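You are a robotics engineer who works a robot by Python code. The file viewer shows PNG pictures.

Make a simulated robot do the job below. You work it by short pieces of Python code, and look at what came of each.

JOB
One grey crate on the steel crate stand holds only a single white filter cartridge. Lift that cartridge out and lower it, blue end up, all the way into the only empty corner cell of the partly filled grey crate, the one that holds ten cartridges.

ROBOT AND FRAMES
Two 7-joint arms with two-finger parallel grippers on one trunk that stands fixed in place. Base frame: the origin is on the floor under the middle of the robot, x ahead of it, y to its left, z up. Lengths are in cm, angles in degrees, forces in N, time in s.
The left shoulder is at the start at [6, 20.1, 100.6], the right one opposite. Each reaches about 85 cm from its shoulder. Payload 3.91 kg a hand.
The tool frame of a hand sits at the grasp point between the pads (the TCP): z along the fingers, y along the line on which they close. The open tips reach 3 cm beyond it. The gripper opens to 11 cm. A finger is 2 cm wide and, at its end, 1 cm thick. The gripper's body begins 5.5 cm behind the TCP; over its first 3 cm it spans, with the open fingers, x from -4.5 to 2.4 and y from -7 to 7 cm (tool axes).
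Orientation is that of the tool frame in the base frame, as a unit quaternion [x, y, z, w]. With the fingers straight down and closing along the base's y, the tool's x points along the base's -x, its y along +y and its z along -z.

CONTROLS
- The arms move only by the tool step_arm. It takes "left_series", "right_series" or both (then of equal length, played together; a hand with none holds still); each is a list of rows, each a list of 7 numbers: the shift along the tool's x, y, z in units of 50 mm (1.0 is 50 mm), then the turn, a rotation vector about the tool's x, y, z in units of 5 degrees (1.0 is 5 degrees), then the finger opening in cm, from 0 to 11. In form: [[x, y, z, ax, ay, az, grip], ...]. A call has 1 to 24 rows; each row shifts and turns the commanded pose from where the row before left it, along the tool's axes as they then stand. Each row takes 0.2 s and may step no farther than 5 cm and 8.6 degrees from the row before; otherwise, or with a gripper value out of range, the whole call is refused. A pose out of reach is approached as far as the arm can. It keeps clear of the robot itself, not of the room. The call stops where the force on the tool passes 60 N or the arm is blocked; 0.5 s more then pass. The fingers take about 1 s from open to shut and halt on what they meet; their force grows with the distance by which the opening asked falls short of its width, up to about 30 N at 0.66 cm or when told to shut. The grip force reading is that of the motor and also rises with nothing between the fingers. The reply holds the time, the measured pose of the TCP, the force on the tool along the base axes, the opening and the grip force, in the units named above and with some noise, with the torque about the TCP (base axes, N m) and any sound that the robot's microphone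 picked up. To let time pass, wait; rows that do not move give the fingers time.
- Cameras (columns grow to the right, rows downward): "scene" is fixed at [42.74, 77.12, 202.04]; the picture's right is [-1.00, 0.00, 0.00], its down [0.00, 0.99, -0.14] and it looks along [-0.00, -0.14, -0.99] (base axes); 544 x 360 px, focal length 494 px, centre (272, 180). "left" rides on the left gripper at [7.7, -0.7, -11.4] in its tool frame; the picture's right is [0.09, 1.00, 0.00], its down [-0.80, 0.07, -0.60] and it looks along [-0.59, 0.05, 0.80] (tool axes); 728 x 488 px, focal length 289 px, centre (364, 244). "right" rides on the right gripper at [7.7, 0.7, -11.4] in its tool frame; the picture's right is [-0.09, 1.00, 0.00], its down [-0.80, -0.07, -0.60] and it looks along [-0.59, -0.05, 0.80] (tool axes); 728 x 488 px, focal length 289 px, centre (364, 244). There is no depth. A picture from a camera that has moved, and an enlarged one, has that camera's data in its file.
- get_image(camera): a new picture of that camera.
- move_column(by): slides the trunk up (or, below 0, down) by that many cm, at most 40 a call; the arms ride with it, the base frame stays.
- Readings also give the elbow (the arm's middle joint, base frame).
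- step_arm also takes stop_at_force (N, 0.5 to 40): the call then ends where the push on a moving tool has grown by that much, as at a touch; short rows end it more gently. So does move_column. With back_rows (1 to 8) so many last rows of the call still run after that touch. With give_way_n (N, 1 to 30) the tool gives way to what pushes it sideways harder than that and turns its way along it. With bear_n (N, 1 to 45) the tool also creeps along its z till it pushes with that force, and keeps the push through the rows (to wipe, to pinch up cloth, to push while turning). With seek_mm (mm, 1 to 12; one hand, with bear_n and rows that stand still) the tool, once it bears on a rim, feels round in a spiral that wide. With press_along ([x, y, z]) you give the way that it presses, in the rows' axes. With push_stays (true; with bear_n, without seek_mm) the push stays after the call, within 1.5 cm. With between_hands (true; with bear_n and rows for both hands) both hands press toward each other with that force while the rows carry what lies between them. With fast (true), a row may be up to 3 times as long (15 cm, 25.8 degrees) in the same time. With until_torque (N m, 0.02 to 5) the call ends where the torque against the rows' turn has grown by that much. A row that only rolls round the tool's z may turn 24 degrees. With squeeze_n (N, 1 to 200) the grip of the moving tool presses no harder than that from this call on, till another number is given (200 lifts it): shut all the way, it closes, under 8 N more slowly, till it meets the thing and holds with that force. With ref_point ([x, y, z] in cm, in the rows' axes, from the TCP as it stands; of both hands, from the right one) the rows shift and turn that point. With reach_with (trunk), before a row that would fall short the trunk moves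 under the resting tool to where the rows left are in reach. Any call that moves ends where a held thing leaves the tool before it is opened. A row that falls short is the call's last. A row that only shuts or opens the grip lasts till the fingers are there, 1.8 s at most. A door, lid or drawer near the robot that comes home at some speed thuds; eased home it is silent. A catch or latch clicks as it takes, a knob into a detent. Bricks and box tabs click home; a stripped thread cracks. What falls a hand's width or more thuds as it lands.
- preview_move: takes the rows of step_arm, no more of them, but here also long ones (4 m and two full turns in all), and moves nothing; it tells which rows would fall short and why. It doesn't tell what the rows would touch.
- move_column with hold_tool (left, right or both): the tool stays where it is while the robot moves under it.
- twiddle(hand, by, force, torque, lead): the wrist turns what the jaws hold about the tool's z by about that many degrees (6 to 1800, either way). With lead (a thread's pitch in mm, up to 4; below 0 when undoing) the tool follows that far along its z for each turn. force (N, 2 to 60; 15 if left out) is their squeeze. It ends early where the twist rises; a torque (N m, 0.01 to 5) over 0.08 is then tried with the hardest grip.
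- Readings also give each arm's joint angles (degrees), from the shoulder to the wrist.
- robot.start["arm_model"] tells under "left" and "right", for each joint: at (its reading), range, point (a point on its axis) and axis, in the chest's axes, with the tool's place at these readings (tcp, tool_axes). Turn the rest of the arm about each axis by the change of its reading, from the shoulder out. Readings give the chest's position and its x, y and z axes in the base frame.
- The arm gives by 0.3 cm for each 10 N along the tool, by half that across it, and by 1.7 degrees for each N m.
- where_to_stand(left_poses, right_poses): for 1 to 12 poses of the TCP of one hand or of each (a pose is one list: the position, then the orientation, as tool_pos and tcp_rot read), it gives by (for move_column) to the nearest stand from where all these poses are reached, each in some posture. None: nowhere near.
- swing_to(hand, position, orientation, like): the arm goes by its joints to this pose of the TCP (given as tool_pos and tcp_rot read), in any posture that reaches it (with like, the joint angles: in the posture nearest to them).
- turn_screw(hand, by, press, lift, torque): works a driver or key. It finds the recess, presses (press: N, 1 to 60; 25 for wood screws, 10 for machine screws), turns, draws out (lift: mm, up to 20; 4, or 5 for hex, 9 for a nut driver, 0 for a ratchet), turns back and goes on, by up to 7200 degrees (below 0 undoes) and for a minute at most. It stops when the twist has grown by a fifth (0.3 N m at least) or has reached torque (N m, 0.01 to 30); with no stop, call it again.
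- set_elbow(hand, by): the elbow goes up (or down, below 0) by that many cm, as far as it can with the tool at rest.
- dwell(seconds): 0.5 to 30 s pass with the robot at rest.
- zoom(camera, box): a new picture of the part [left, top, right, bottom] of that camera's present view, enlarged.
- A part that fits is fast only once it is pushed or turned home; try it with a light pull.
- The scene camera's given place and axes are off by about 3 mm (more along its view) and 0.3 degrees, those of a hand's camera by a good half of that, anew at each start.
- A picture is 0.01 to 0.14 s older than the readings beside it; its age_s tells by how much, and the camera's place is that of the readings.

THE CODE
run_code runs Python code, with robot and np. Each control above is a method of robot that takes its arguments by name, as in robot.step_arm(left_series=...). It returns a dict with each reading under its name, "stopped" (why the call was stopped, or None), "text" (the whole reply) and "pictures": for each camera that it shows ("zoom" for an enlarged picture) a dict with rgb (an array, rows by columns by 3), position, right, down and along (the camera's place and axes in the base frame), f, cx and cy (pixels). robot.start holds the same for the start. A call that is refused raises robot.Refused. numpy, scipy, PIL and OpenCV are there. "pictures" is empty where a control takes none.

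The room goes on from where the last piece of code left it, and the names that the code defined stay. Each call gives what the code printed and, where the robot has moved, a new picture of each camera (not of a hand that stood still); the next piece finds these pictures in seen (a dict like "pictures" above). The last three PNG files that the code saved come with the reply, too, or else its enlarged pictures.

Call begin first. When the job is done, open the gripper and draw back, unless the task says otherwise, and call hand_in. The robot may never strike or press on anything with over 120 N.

Request:
begin()

```text
The code runs in /workdir/runs/start0.
t: 0.0
left_tool_pos: [18.21, 56.84, 98.57]
left_tcp_rot: [0.0, 1.0, -0.001, -0.002]
left_contact_force: [0.1, -0.6, 0.6]
left_torque: [-0.01, 0.0, 0.0]
left_opening: 10.97
left_gripper_force: 0.1
left_joint angles: [59.9, -1.0, -6.5, 98.0, -8.8, 64.7, -63.9]
left_elbow: [5.55, 31.46, 132.52]
right_tool_pos: [44.36, 5.45, 92.49]
right_tcp_rot: [0.0, 1.0, -0.002, -0.001]
right_contact_force: [0.1, -0.6, 0.2]
right_torque: [0.02, -0.02, 0.02]
right_opening: 10.99
right_gripper_force: 0.2
right_joint angles: [-42.7, 46.0, -9.4, 86.2, -10.9, 60.5, 41.8]
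right_elbow: [23.85, -12.84, 128.18]
trunk travel left (down, up): [-45.0, 14.0]
chest position: [0.09, 0.21, 100.73]
chest axes: [[1.0, 0.0, -0.0012], [0.0, 1.0, -0.0014], [0.0012, 0.0014, 1.0]]
at 0 s; pictures: scene, right, left
```

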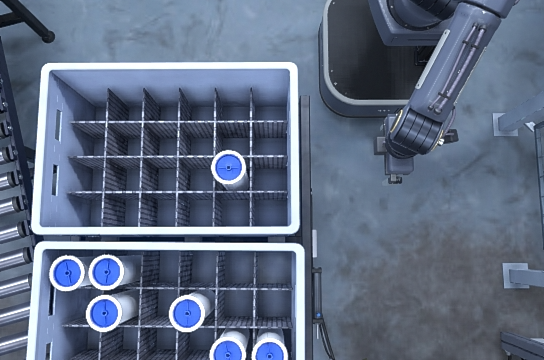

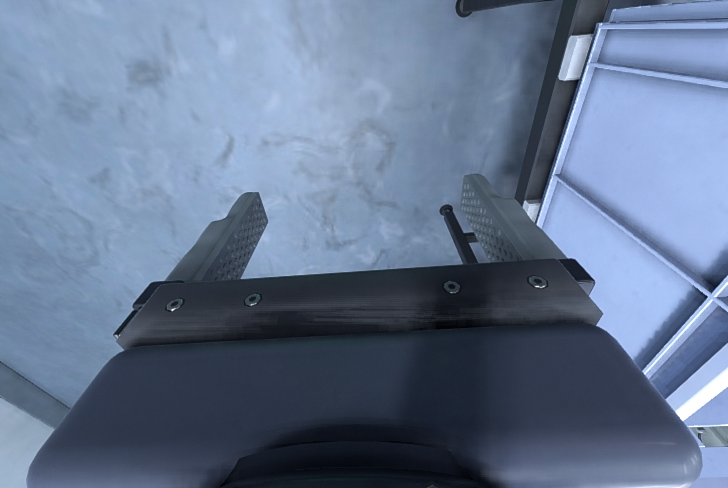

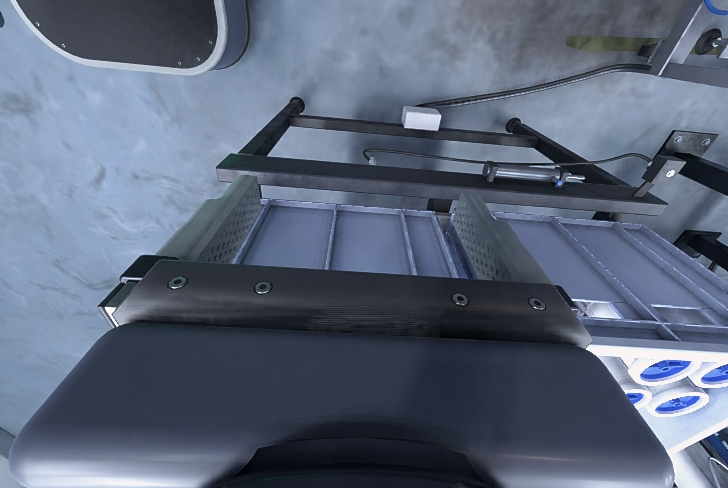

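```python
from PIL import Image
print(robot.start.keys())
print(robot.start['arm_model'])
for k,v in robot.start['pictures'].items():
    print(k,{a:b for a,b in v.items() if a!='rgb'})
z=robot.zoom(camera='scene',box=[20,40,330,250])
z2=robot.zoom(camera='scene',box=[20,220,330,360])
print(z['text'])
```

```text
dict_keys(['stopped', 'text', 't', 'left_tool_pos', 'left_tcp_rot', 'left_contact_force', 'left_torque', 'left_opening', 'left_gripper_force', 'left_joint angles', 'left_elbow', 'right_tool_pos', 'right_tcp_rot', 'right_contact_force', 'right_torque', 'right_opening', 'right_gripper_force', 'right_joint angles', 'right_elbow', 'trunk travel left (down, up)', 'chest position', 'chest axes', 'pictures', 'arm_model'])
{'left': {'at': [59.92, -0.99, -6.5, 97.97, -8.84, 64.74, -63.94], 'range': [[-129.0, 129.0], [-84.0, 118.0], [-147.0, 147.0], [2.0, 152.0], [-164.0, 164.0], [-115.0, 115.0], [-172.0, 172.0]], 'point': [[5.89, 14.51, -15.07], [5.88, 20.0, 0.06], [5.78, 23.33, 9.64], [5.54, 31.07, 31.99], [9.52, 39.19, 27.75], [17.96, 56.45, 18.74], [17.97, 56.46, 11.74]], 'axis': [[-0.0012, 0.3416, 0.9399], [-0.8652, 0.471, -0.1723], [0.0098, -0.3276, -0.9448], [-0.9163, 0.3753, -0.1396], [-0.3978, -0.8133, 0.4246], [-0.8984, 0.4392, -0.0005], [-0.0014, -0.0018, 1.0]], 'slides': [False, False, False, False, False, False, False], 'tcp': [17.99, 56.49, -1.76], 'tool_axes': [[-1.0, -0.0001, -0.0014], [-0.0001, 1.0, 0.0018], [0.0014, 0.0018, -1.0]]}, 'right': {'at': [-42.71, 45.95, -9.43, 86.16, -10.88, 60.52, 41.81], 'range': [[-129.0, 129.0], [-84.0, 118.0], [-147.0, 147.0], [2.0, 152.0], [-164.0, 164.0], [-115.0, 115.0], [-172.0, 172.0]], 'point': [[5.89, -14.74, -15.11], [5.88, -20.28, 0.0], [11.22, -18.06, 8.33], [23.7, -12.89, 27.76], [30.18, -7.09, 22.87], [43.96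, 5.24, 12.47], [43.98, 5.25, 5.47]], 'axis': [[0.0012, 0.3442, -0.9389], [-0.6786, 0.6899, 0.2521], [0.5272, 0.2184, 0.8212], [-0.5856, 0.7937, 0.1648], [0.6496, 0.5811, -0.4902], [-0.6666, 0.7454, 0.0003], [0.0015, 0.0017, -1.0]], 'slides': [False, False, False, False, False, False, False], 'tcp': [44.0, 5.27, -8.03], 'tool_axes': [[-1.0, 0.0001, -0.0015], [0.0001, 1.0, 0.0017], [0.0015, 0.0017, -1.0]]}}
scene {'position': array([ 42.74,  77.12, 202.04]), 'right': array([-1.    ,  0.0027,  0.    ]), 'down': array([ 0.0027,  0.9897, -0.1432]), 'along': array([-4.000e-04, -1.432e-01, -9.897e-01]), 'f': 494.5, 'cx': 272.0, 'cy': 180.0, 'age_s': 0.037}
right {'position': array([ 36.45,   6.22, 103.67]), 'right': array([ 0.0877,  0.9961, -0.0017]), 'down': array([ 0.8021, -0.0697,  0.5931]), 'along': array([ 0.5907, -0.0534, -0.8051]), 'f': 289.3, 'cx': 364.0, 'cy': 244.0, 'age_s': 0.042}
left {'position': array([ 10.6 ,  56.02, 110.13]), 'right': array([-0.089 ,  0.996 , -0.0013]), 'down': array([0.8023, 0.0725, 0.5925]), 'along': array([ 0.5902,  0.0518, -0.8056]), 'f': 289.3, 'cx': 364.0, 'cy': 244.0, 'age_s': 0.035}
1.71 times; it has an f, cx and cy of its own
at 0 s; pictures: 002_zoom.png, 003_zoom.png
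```

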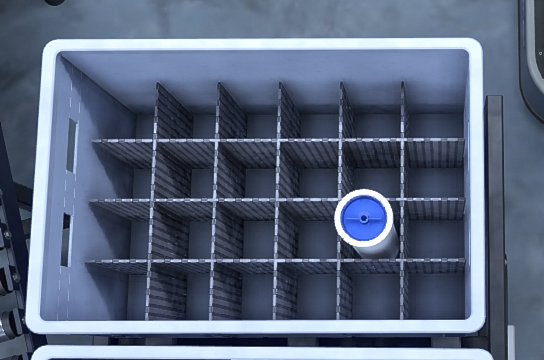

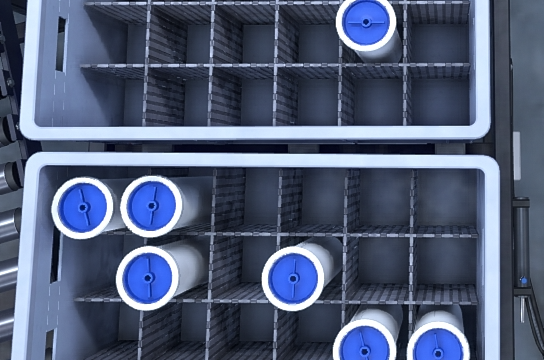

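```python
from scipy.spatial.transform import Rotation as Rot
import cv2
np.set_printoptions(precision=2,suppress=True)
def ray(p,u,v):
    d=np.array(p['right'])*(u-p['cx'])/p['f']+np.array(p['down'])*(v-p['cy'])/p['f']+np.array(p['along'])
    return np.array(p['position']),d/np.linalg.norm(d)
def atz(p,u,v,z):
    o,d=ray(p,u,v); return o+d*(z-o[2])/d[2]
def proj(p,X):
    d=np.array(X)-p['position']; w=d@p['along']
    return np.array([p['cx']+p['f']*(d@p['right'])/w,p['cy']+p['f']*(d@p['down'])/w])
def tri(rays):
    A=np.zeros((3,3));b=np.zeros(3)
    for o,d in rays:
        M=np.eye(3)-np.outer(d,d);A+=M;b+=M@o
    X=np.linalg.solve(A,b)
    return X,[np.linalg.norm(np.cross(X-o,d)) for o,d in rays]
last=robot.start
def pose(r=None):
    r=r or last
    return np.array(r['left_tool_pos'],float),Rot.from_quat(r['left_tcp_rot'])
def rows_to(p0,R0,p1,R1,grip,ms=4.0,ma=7.0,n=None):
    rv=(R0.inv()*R1).as_rotvec()
    if n is None: n=max(1,int(np.ceil(max(np.linalg.norm(p1-p0)/ms,np.degrees(np.linalg.norm(rv))/ma))))
    rows=[];R=R0
    for i in range(n):
        d=R.inv().apply((p1-p0)/n)
        rows.append([*map(float,d/5),*map(float,np.degrees(rv)/n/5),float(grip)])
        R=R*Rot.from_rotvec(rv/n)
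    return rows
def Rtool(az,tilt):
    # fingers lean from straight down by tilt toward azimuth az; closing line level
    return Rot.from_euler('z',az,degrees=True)*Rot.from_euler('y',-tilt,degrees=True)*Rot.from_quat([0,1,0,0])
print(Rtool(0,30).as_matrix())
S=robot.start['pictures']['scene']
for z in (80,85,90):
    print(z,[atz(S,*uv,z) for uv in [(42,63),(297,63),(300,235),(33,235),(304,243),(33,242),(229,167)]])
Image.fromarray(S['rgb']).resize((1632,1080),Image.LANCZOS).save('s.png')
for az,t in [(60,0),(60,20),(60,30),(60,45),(60,60),(60,90)]:
    q=Rtool(az,t).as_quat()
    print(az,t,robot.where_to_stand(left_poses=[[42,81,115,*q],[42,81,88,*q],[53,59,88,*q],[53,59,115,*q]])['text'])
```

```text
[[-0.87  0.    0.5 ]
 [ 0.    1.    0.  ]
 [-0.5   0.   -0.87]]
80 [array([101.99,  28.78,  80.  ]), array([36.15, 28.95, 80.  ]), array([35.86, 73.12, 80.  ]), array([101.38,  72.94,  80.  ]), array([34.9 , 75.07, 80.  ]), array([101.27,  74.65,  80.  ]), array([53.45, 56.14, 80.  ])]
85 [array([99.57, 30.76, 85.  ]), array([36.42, 30.93, 85.  ]), array([36.14, 73.28, 85.  ]), array([98.98, 73.11, 85.  ]), array([35.22, 75.15, 85.  ]), array([98.87, 74.75, 85.  ]), array([53.01, 57.  , 85.  ])]
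90 [array([97.14, 32.74, 90.  ]), array([36.69, 32.9 , 90.  ]), array([36.42, 73.45, 90.  ]), array([96.58, 73.28, 90.  ]), array([35.54, 75.24, 90.  ]), array([96.47, 74.85, 90.  ]), array([52.57, 57.86, 90.  ])]
60 0 by: None
60 20 by: None
60 30 by: None
60 45 by: 10.0
60 60 by: 10.0
60 90 by: 0.0
at 0 s; pictures: scene, s.png
```

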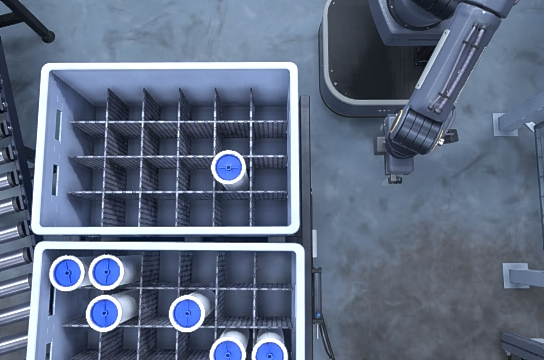

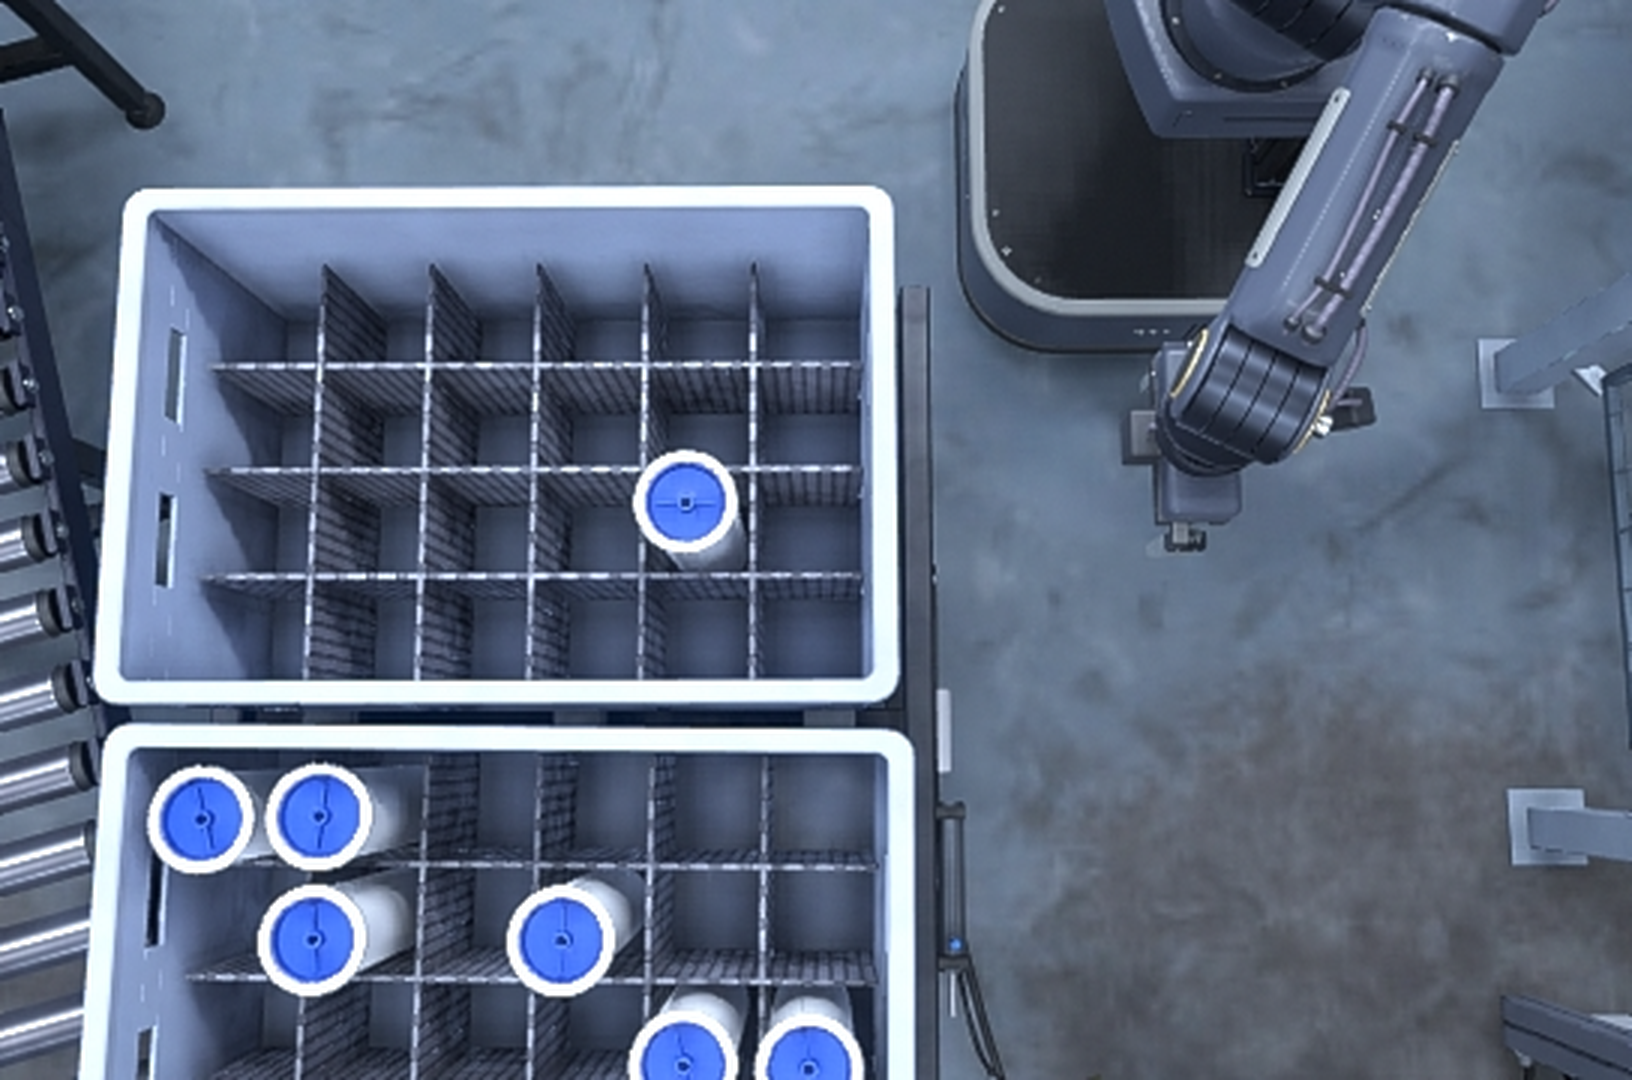

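```python
def show(r):
    print({k:r[k] for k in ('t','stopped','left_tool_pos','left_tcp_rot','left_contact_force','left_torque','left_opening','left_gripper_force','left_joint angles','left_elbow','chest position') if k in r})
def go(p1,R1,grip,ms=4.0,ma=7.0,n=None,pre=True,**kw):
    global last
    p0,R0=pose()
    rows=rows_to(p0,R0,np.array(p1,float),R1,grip,ms,ma,n)
    for i in range(0,len(rows),24):
        last=robot.step_arm(left_series=rows[i:i+24],**kw)
        if last['stopped']: break
    show(last); return last
def prev(p1,R1,grip=11):
    p0,R0=pose()
    rows=rows_to(p0,R0,np.array(p1,float),R1,grip)
    print(robot.preview_move(left_series=rows[:24])['text'])
last=robot.move_column(by=12);show(last)
prev([32,60,122],Rtool(45,25))
```

```text
{'t': 2.0, 'stopped': None, 'left_tool_pos': [18.32, 56.84, 110.51], 'left_tcp_rot': [0.0, 1.0, -0.001, -0.002], 'left_contact_force': [-0.1, 0.1, 0.7], 'left_torque': [0.0, -0.02, 0.03], 'left_opening': 10.97, 'left_gripper_force': 0.2, 'left_joint angles': [62.1, -0.9, -4.3, 97.9, -8.8, 64.8, -63.9], 'left_elbow': [5.76, 31.22, 144.64], 'chest position': [0.28, 0.11, 112.53]}
every row is in reach
at 2 s; pictures: scene, right, left
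```

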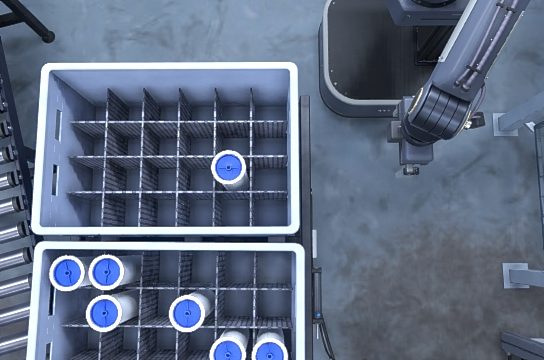

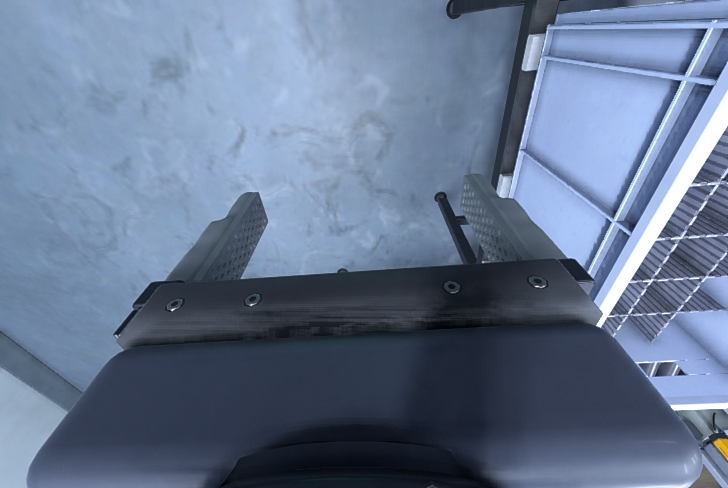

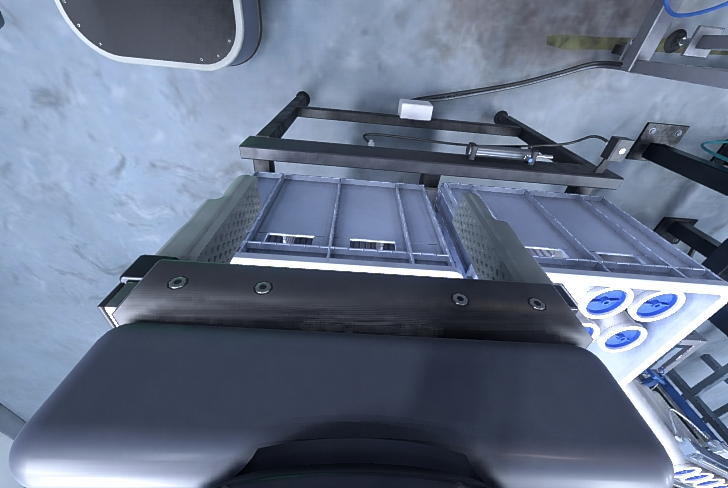

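```python
V={}
V['a']=seen['left']
go([34,62,122],Rtool(45,35),11)
```

```text
{'t': 4.3, 'stopped': None, 'left_tool_pos': [33.8, 61.81, 122.29], 'left_tcp_rot': [-0.366, 0.88, 0.115, 0.281], 'left_contact_force': [0.5, -0.3, -0.2], 'left_torque': [-0.02, -0.01, 0.01], 'left_opening': 10.97, 'left_gripper_force': 0.1, 'left_joint angles': [54.5, -3.0, 5.3, 88.4, -9.8, 44.0, -4.9], 'left_elbow': [5.16, 30.22, 144.78], 'chest position': [0.29, 0.09, 112.54]}
at 4 s; pictures: scene, left
```

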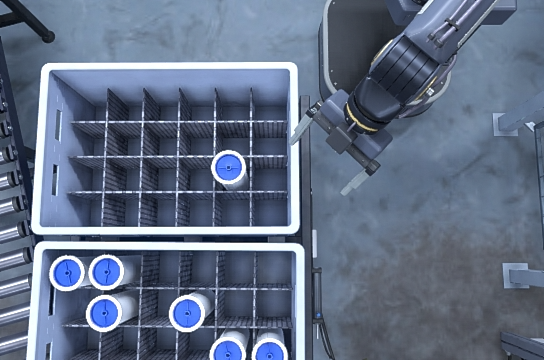

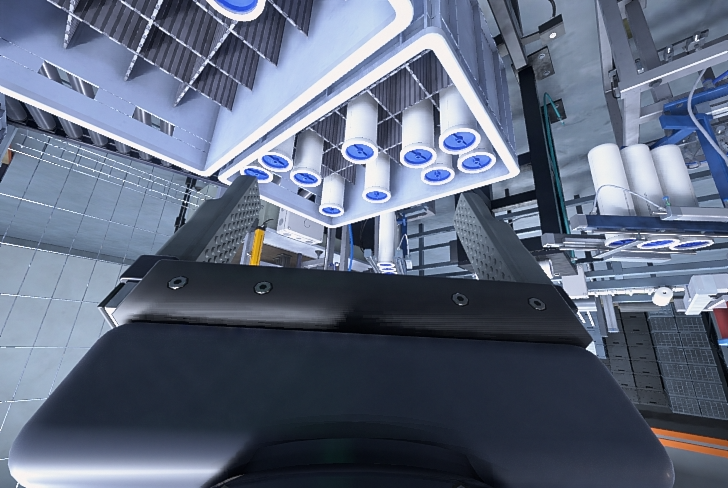

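```python
V['b']=seen['left']
V['bz']=robot.zoom(camera='left',box=[200,10,540,238])['pictures']['zoom']
go([38,62,116],Rtool(45,12),11)
Image.fromarray(V['bz']['rgb'][::-1,::-1]).resize((1456,976),Image.LANCZOS).save('a.png')
```

```text
{'t': 6.3, 'stopped': None, 'left_tool_pos': [37.99, 61.97, 115.98], 'left_tcp_rot': [-0.381, 0.919, 0.041, 0.094], 'left_contact_force': [-0.5, -1.1, 0.1], 'left_torque': [0.0, 0.0, 0.03], 'left_opening': 10.97, 'left_gripper_force': 0.1, 'left_joint angles': [49.4, 16.0, 7.0, 68.7, -17.4, 69.8, 2.8], 'left_elbow': [11.96, 37.86, 140.66], 'chest position': [0.31, 0.12, 112.54]}
at 6 s; pictures: scene, left, a.png
```

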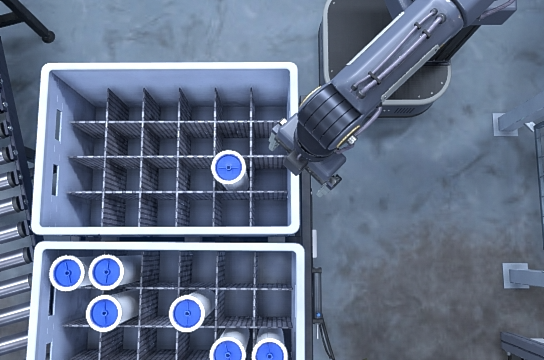

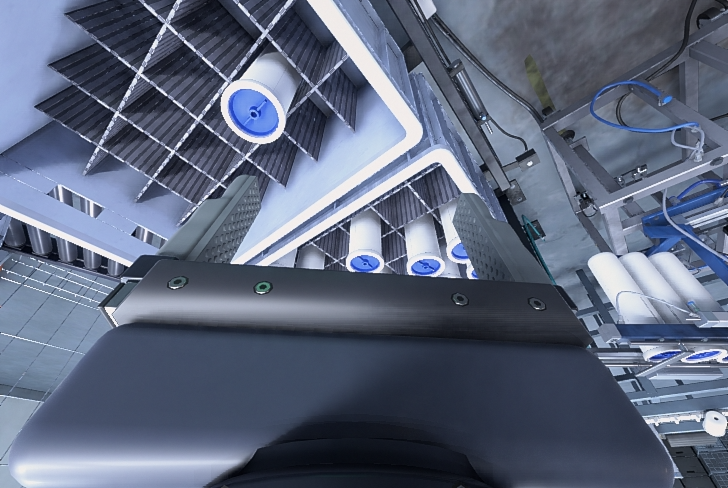

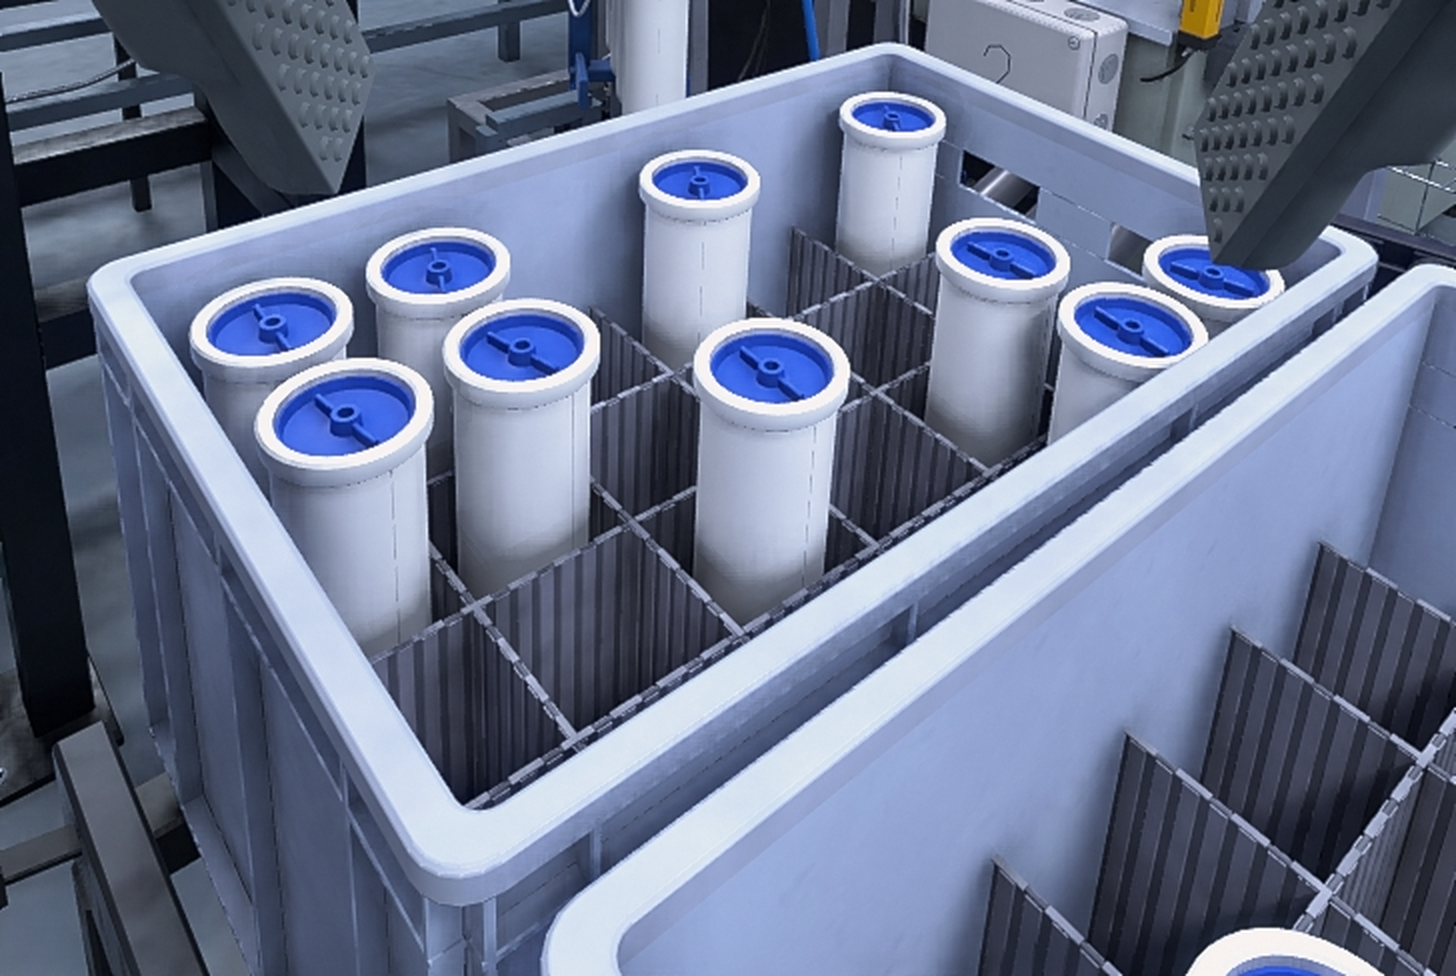

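```python
V['c']=seen['left']
V['cz1']=robot.zoom(camera='left',box=[160,20,370,160])['pictures']['zoom']
V['cz2']=robot.zoom(camera='left',box=[320,100,560,260])['pictures']['zoom']
V['sz1']=robot.zoom(camera='scene',box=[190,135,310,215])['pictures']['zoom']
V['sz2']=robot.zoom(camera='scene',box=[190,220,325,310])['pictures']['zoom']
def up(p,name,k=2):
    Image.fromarray(p['rgb']).resize((p['rgb'].shape[1]*k,p['rgb'].shape[0]*k),Image.LANCZOS).save(name)
up(V['cz1'],'a.png');up(V['cz2'],'b.png');up(V['sz2'],'c.png')
for k in ('cz1','cz2','sz1','sz2'): print(k,V[k]['rgb'].shape,V[k]['f'],V[k]['cx'],V[k]['cy'])
```

```text
cz1 (488, 728, 3) 1002.9 707.2 777.9
cz2 (488, 728, 3) 877.5 133.5 438.1
sz1 (360, 544, 3) 2225.5 371.0 202.5
sz2 (360, 544, 3) 1978.2 330.0 -160.0
at 6 s; pictures: a.png, b.png, c.png
```

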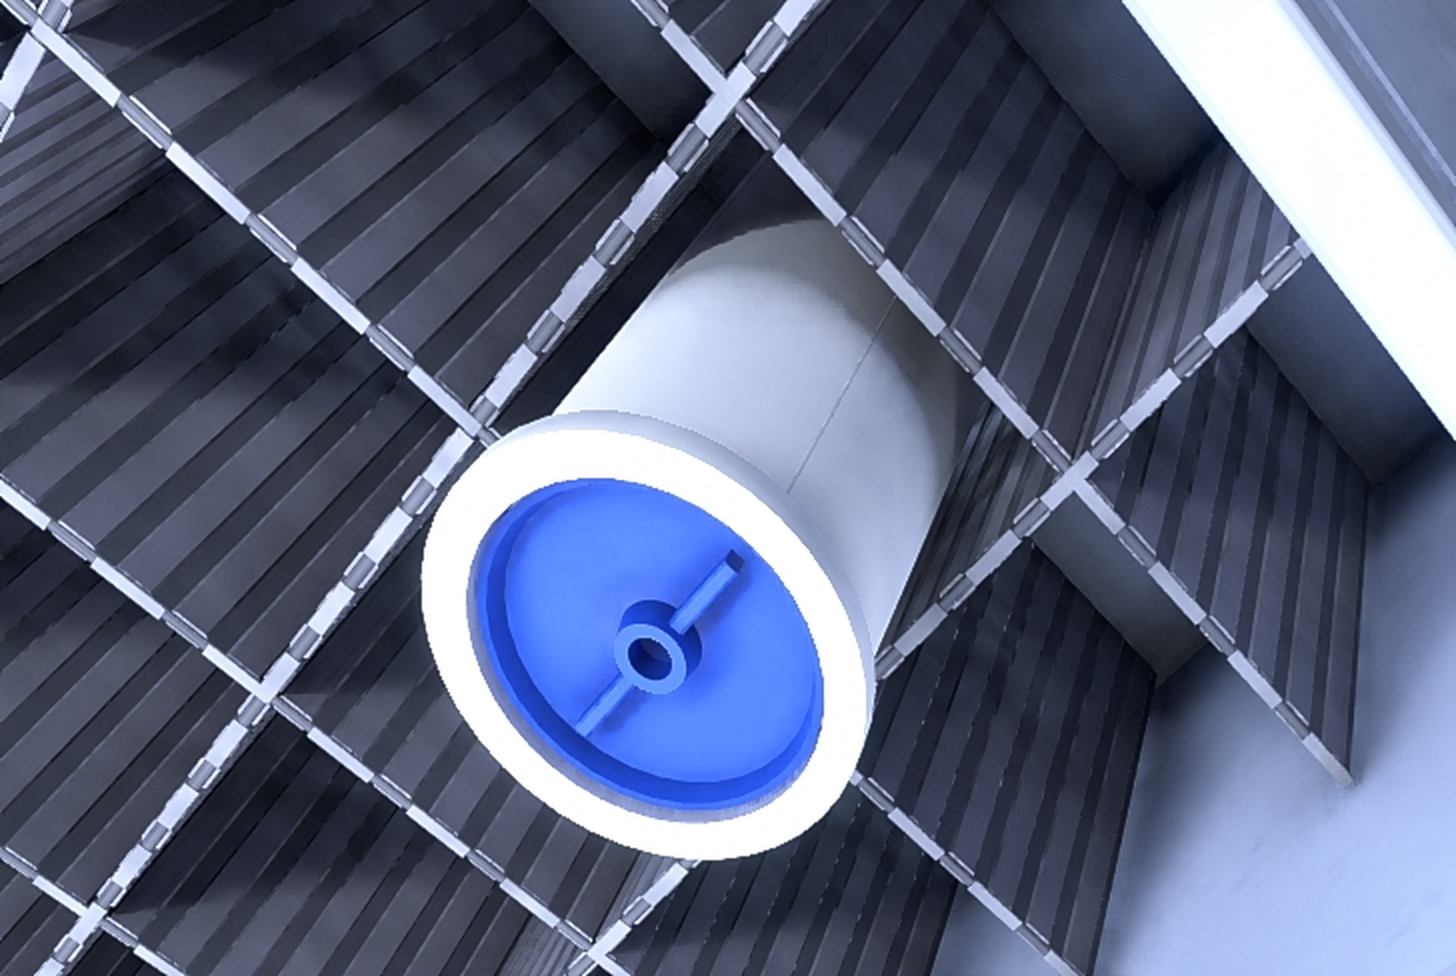

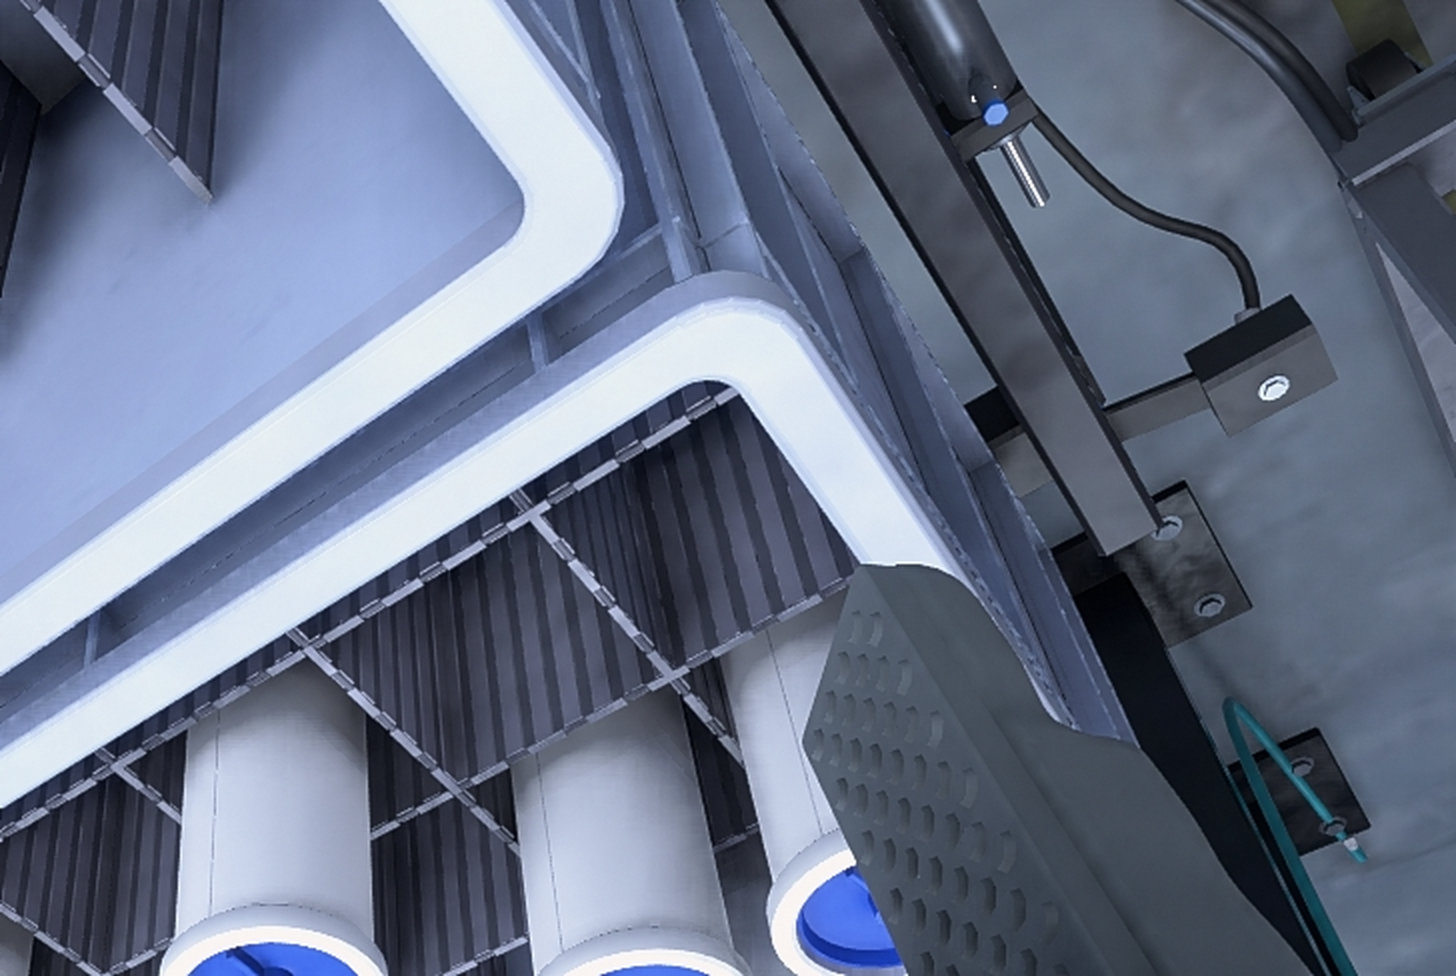

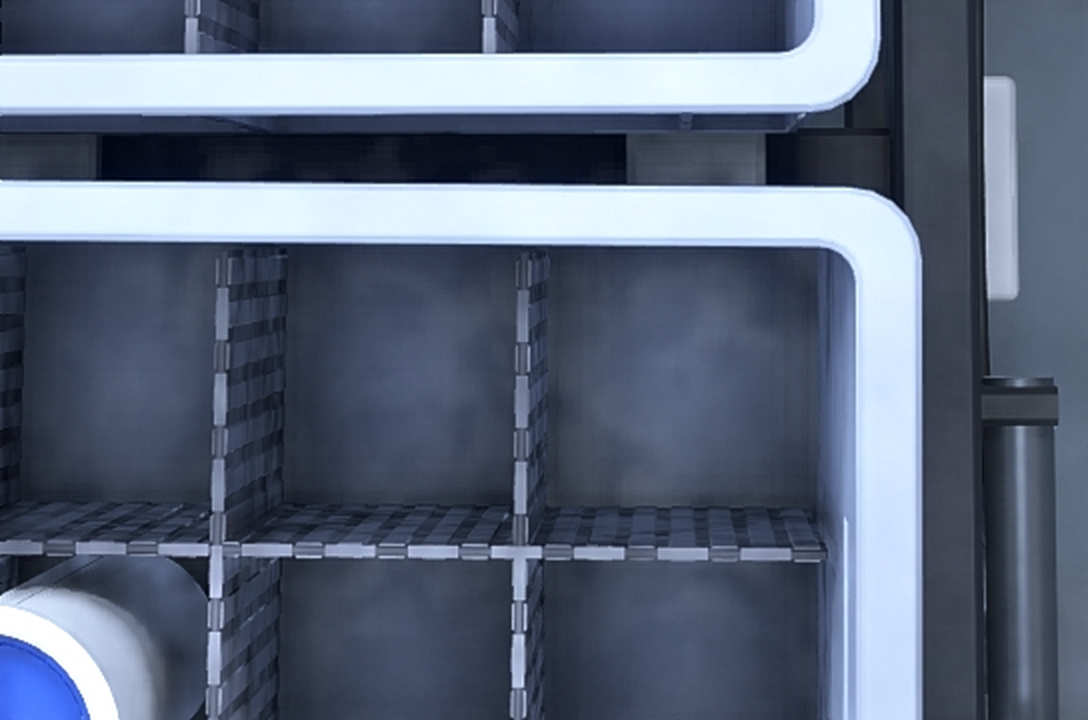

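```python
up(V['sz1'],'a.png')
def R2(k,u,v): return ray(V[k],u/2,v/2)
def RS(u,v): return ray(S,u/3,v/3)
def Rb(u,v): return ray(V['bz'],728-u/2,488-v/2)
print('cart top',tri([R2('cz1',650,658),RS(686,502)]))
print('div x',tri([R2('cz1',1078,472),RS(752,577)]))
print('div x',tri([R2('cz1',730,92),RS(752,469)]))
print('div x',tri([R2('cz1',484,432),RS(644,469)]))
print('div2',tri([R2('cz2',533,513),R2('sz2',520,551),Rb(578,738)]))
print('div2',tri([R2('cz2',306,647),R2('sz2',217,549),Rb(742,636)]))
print('rim2 inner corner',tri([R2('cz2',715,381),R2('sz2',846,257),Rb(478,810)]))
print('rim1 inner corner',tri([R2('cz2',525,215),R2('sz2',806,42),Rb(617,955)]))
print('c2',tri([RS(561,939),Rb(769,367)]))
print('c2',tri([RS(809,1069),Rb(345,414)]))
print('c2',tri([RS(684,1065),Rb(522,346)]))
print('c2',tri([RS(313,939),Rb(1003,253)]))
```

```text
cart top (array([52.73, 57.77, 89.33]), [np.float64(0.05804494605957048), np.float64(0.05804494605957421)])
div x (array([48.11, 62.34, 78.98]), [np.float64(0.1058959327109341), np.float64(0.1058959327109293)])
div x (array([48.07, 53.32, 79.55]), [np.float64(0.04237406588581593), np.float64(0.0423740658857964)])
div x (array([57.07, 53.45, 79.78]), [np.float64(0.07960963009117443), np.float64(0.07960963009117251)])
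div2 (array([47.23, 85.95, 79.13]), [np.float64(0.05900538370622427), np.float64(0.25796122193252435), np.float64(0.2265235668668774)])
div2 (array([56.47, 85.86, 78.9 ]), [np.float64(0.11864144931681278), np.float64(0.26404689226533745), np.float64(0.14561001805450682)])
rim2 inner corner (array([37.85, 77.12, 91.51]), [np.float64(0.06233777146954505), np.float64(0.28604298115573573), np.float64(0.22461669529460407)])
rim1 inner corner (array([38.86, 71.2 , 91.49]), [np.float64(0.10919066048805359), np.float64(0.2404010902961839), np.float64(0.14233137988401307)])
c2 (array([61.72, 90.57, 88.93]), [np.float64(0.04236280636842265), np.float64(0.042362806368425245)])
c2 (array([43.48, 99.85, 88.83]), [np.float64(0.1804288397586628), np.float64(0.18042883975867333)])
c2 (array([52.64, 99.51, 88.9 ]), [np.float64(0.1926823173242416), np.float64(0.19268231732423613)])
c2 (array([80.11, 90.44, 89.06]), [np.float64(0.11706029514180764), np.float64(0.11706029514179794)])
at 6 s; pictures: a.png
```

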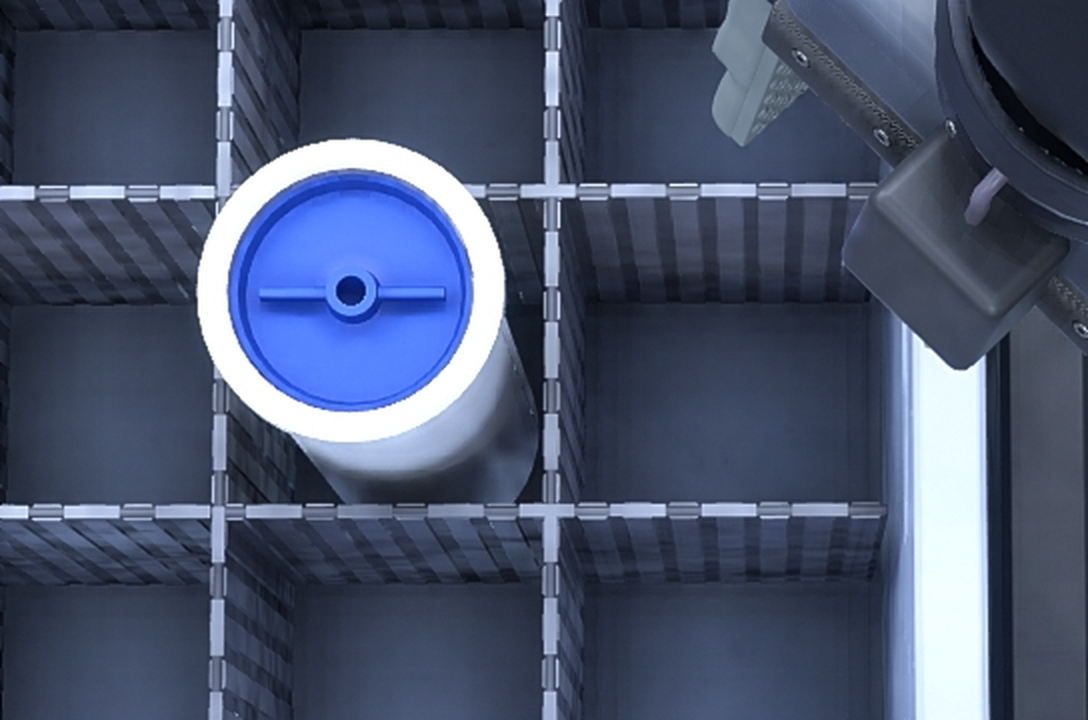

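```python
# floor height from divider foot
o,d=R2('sz1',700,303); X0=atz(V['sz1'],350,95,79.3); print('divider top',X0); print('foot',o+d*(X0[1]+0.2-o[1])/d[1])
o,d=R2('sz1',700,582); X0=atz(V['sz1'],350,255.5,79.3); print('divider top',X0); print('foot',o+d*(X0[1]+0.2-o[1])/d[1])
print('flange',atz(V['sz1'],99,145,89.2),atz(V['sz1'],252,145,89.2))
prev([42,66,122],Rtool(60,84))
go([42,66,122],Rtool(60,84),8.0)
last=robot.dwell(seconds=1.0);show(last)
p,R=pose()
c=proj(S,p+R.apply([0,0,-2]));print(c)
V['f1']=robot.zoom(camera='scene',box=[c[0]-82,c[1]-54,c[0]+82,c[1]+54])['pictures']['zoom'];F1=(p,R,last['left_opening'])
up(V['f1'],'a.png',3)
```

```text
divider top [43.85 53.26 79.3 ]
foot [44.02 53.46 61.38]
divider top [43.86 62.33 79.3 ]
foot [44.02 62.53 62.24]
flange [56.67 57.77 89.2 ] [48.81 57.79 89.2 ]
every row is in reach
{'t': 9.2, 'stopped': None, 'left_tool_pos': [41.98, 66.05, 122.06], 'left_tcp_rot': [-0.371, 0.644, 0.334, 0.579], 'left_contact_force': [0.6, 0.6, -0.2], 'left_torque': [0.01, -0.04, 0.01], 'left_opening': 8.02, 'left_gripper_force': 0.1, 'left_joint angles': [40.7, 9.3, -0.6, 104.6, -151.3, 39.4, 143.4], 'left_elbow': [10.03, 34.94, 142.87], 'chest position': [0.3, 0.1, 112.54]}
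{'t': 10.2, 'stopped': None, 'left_tool_pos': [41.97, 66.08, 122.05], 'left_tcp_rot': [-0.371, 0.645, 0.334, 0.579], 'left_contact_force': [0.0, -0.5, -0.3], 'left_torque': [-0.02, -0.02, 0.0], 'left_opening': 8.02, 'left_gripper_force': 0.0, 'left_joint angles': [40.7, 9.3, -0.6, 104.6, -151.3, 39.4, 143.3], 'left_elbow': [10.03, 34.94, 142.87], 'chest position': [0.31, 0.11, 112.54]}
[282.61 172.6 ]
at 10 s; pictures: scene, left, a.png
```

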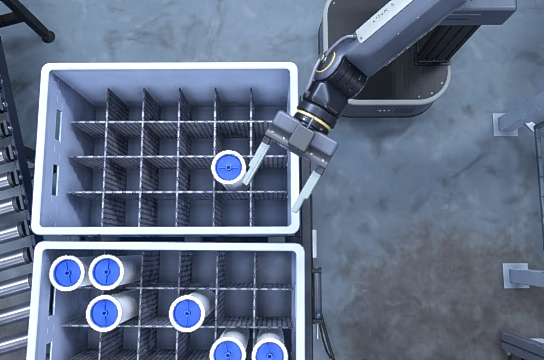

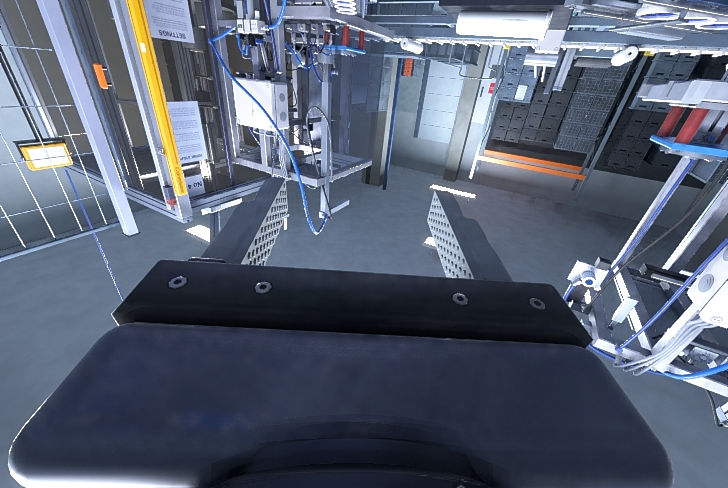

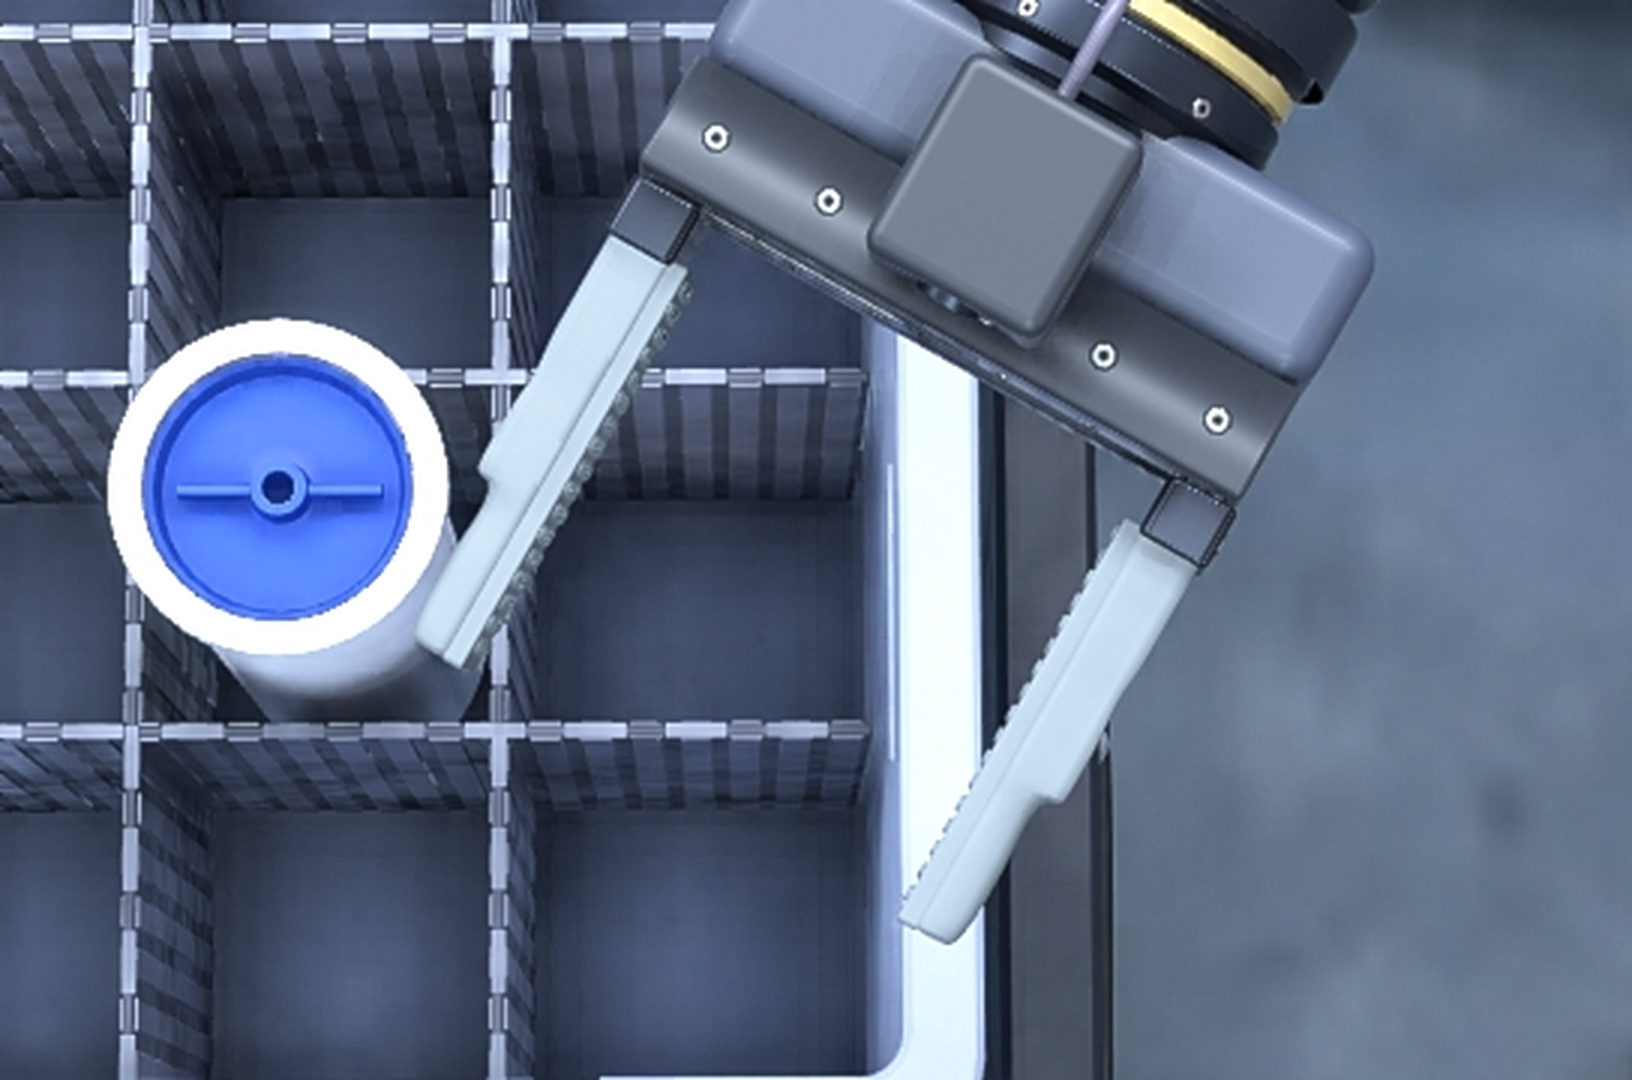

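```python
def tool_pt(u,v,xp=-1.0):
    p,R,_=F1
    o,d=ray(V['f1'],u/3,v/3); o=R.inv().apply(o-p); d=R.inv().apply(d)
    return o+d*(xp-o[0])/d[0]
for nm,uv in dict(tipinL=(463,669),tipoutL=(414,637),step0L=(488,484),step1L=(478,470),rootL=(612,237),tipinR=(899,917),tipoutR=(955,944),step0R=(1040,800),step1R=(1061,800),rootR=(1198,571)).items(): print(nm,tool_pt(*uv))
for uv in [(857,300),(857,700),(800,246),(100,241),(921,300),(800,187)]: print('rim',atz(V['sz2'],uv[0]/2,uv[1]/2,91.4))
for uv in [(529,300),(527,500),(600,545),(800,547),(828,553)]: print('div',atz(V['sz2'],uv[0]/2,uv[1]/2,79.2))
for t in (14,16,18,20,22,24,26):
    R=Rtool(55,t); G=np.array([43.4,82.1,88.7]); P=G-R.apply([0,0,2.0])
    print(t,P,robot.where_to_stand(left_poses=[[*P,*R.as_quat()]])['text'])
```

```text
tipinL [-1.   -3.88  2.7 ]
tipoutL [-1.   -4.84  2.65]
step0L [-1.   -5.03 -0.11]
step1L [-1.   -5.29 -0.23]
rootL [-1.   -5.28 -4.61]
tipinR [-1.    4.25  2.67]
tipoutR [-1.    5.25  2.6 ]
step0R [-1.    5.29 -0.09]
step1R [-1.    5.58 -0.26]
rootR [-1.    5.67 -4.57]
rim [37.3  78.43 91.4 ]
rim [37.41 89.2  91.4 ]
rim [38.86 76.95 91.4 ]
rim [58.24 76.76 91.4 ]
rim [35.53 78.44 91.4 ]
rim [38.85 75.33 91.4 ]
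div [46.76 78.55 79.2 ]
div [46.81 84.57 79.2 ]
div [44.59 85.92 79.2 ]
div [38.51 86.   79.2 ]
div [37.66 86.18 79.2 ]
14 [43.12 81.7  90.64] by: None
16 [43.08 81.65 90.62] by: None
18 [43.05 81.59 90.6 ] by: None
20 [43.01 81.54 90.58] by: None
22 [42.97 81.49 90.55] by: None
24 [42.93 81.43 90.53] by: None
26 [42.9  81.38 90.5 ] by: None
at 10 s; pictures: scene
```

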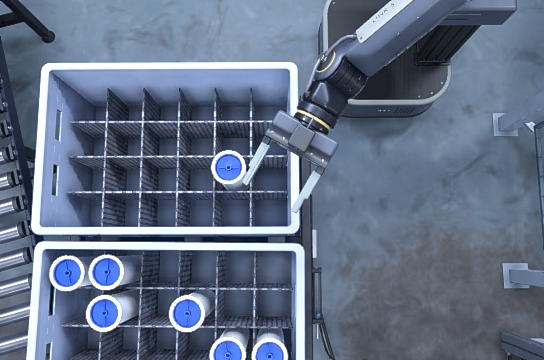

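```python
AM=robot.start['arm_model']['left']
def fk(q,chest=(0.3,0.1,112.54)):
    Rr=Rot.identity();t=np.zeros(3);pts=[]
    for i in range(7):
        a=np.array(AM['axis'][i]);a/=np.linalg.norm(a);P=np.array(AM['point'][i])
        pts.append(Rr.apply(P)+t+chest)
        Ri=Rot.from_rotvec(a*np.radians(q[i]-AM['at'][i]))
        t=t+Rr.apply(P-Ri.apply(P));Rr=Rr*Ri
    return Rr.apply(AM['tcp'])+t+chest,Rr*Rot.from_matrix(np.array(AM['tool_axes']).T),np.array(pts)
q=last['left_joint angles'];p,R,pts=fk(q);print(p,R.as_quat(),last['left_tool_pos'])
for e in (2,5,10,15,20,25,30,40):
    q2=list(q);q2[3]=e;pts=fk(q2)[2];print(e,np.linalg.norm(pts[5]-pts[1]))
print(pts[1])
for t in (20,24,28,30,32,34,36,40):
    R=Rtool(57,t); G=np.array([43.4,82.1,88.7]); P=G-R.apply([0,0,2.0])
    W=P-R.apply([0,0,20.5])
    p0,R0=pose()
    print(t,np.linalg.norm(W-pts[1]),robot.where_to_stand(left_poses=[[*P,*R.as_quat()]])['text'],'|',robot.preview_move(left_series=rows_to(p0,R0,P,R,8,n=1))['text'])
```

```text
[ 41.96  65.87 122.33] [-0.37  0.64  0.33  0.58] [41.97, 66.08, 122.05]
2 64.99466970282573
5 64.94268908248023
10 64.75733590320375
15 64.44891191659062
20 64.01800709184306
25 63.46544577900731
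30 62.79228522967273
40 61.08954819167559
[  6.18  20.1  112.6 ]
20 64.68659432199928 by: None | every row is in reach
24 63.26137582966863 by: None | every row is in reach
28 61.89409840286304 by: None | every row is in reach
30 61.23555260466741 by: 0.0 | every row is in reach
32 60.59556428588712 by: 0.0 | every row is in reach
34 59.97551948182884 by: 0.0 | every row is in reach
36 59.37680998228782 by: 0.0 | every row is in reach
40 58.24895903386875 by: 0.0 | every row is in reach
at 10 s; pictures: scene
```

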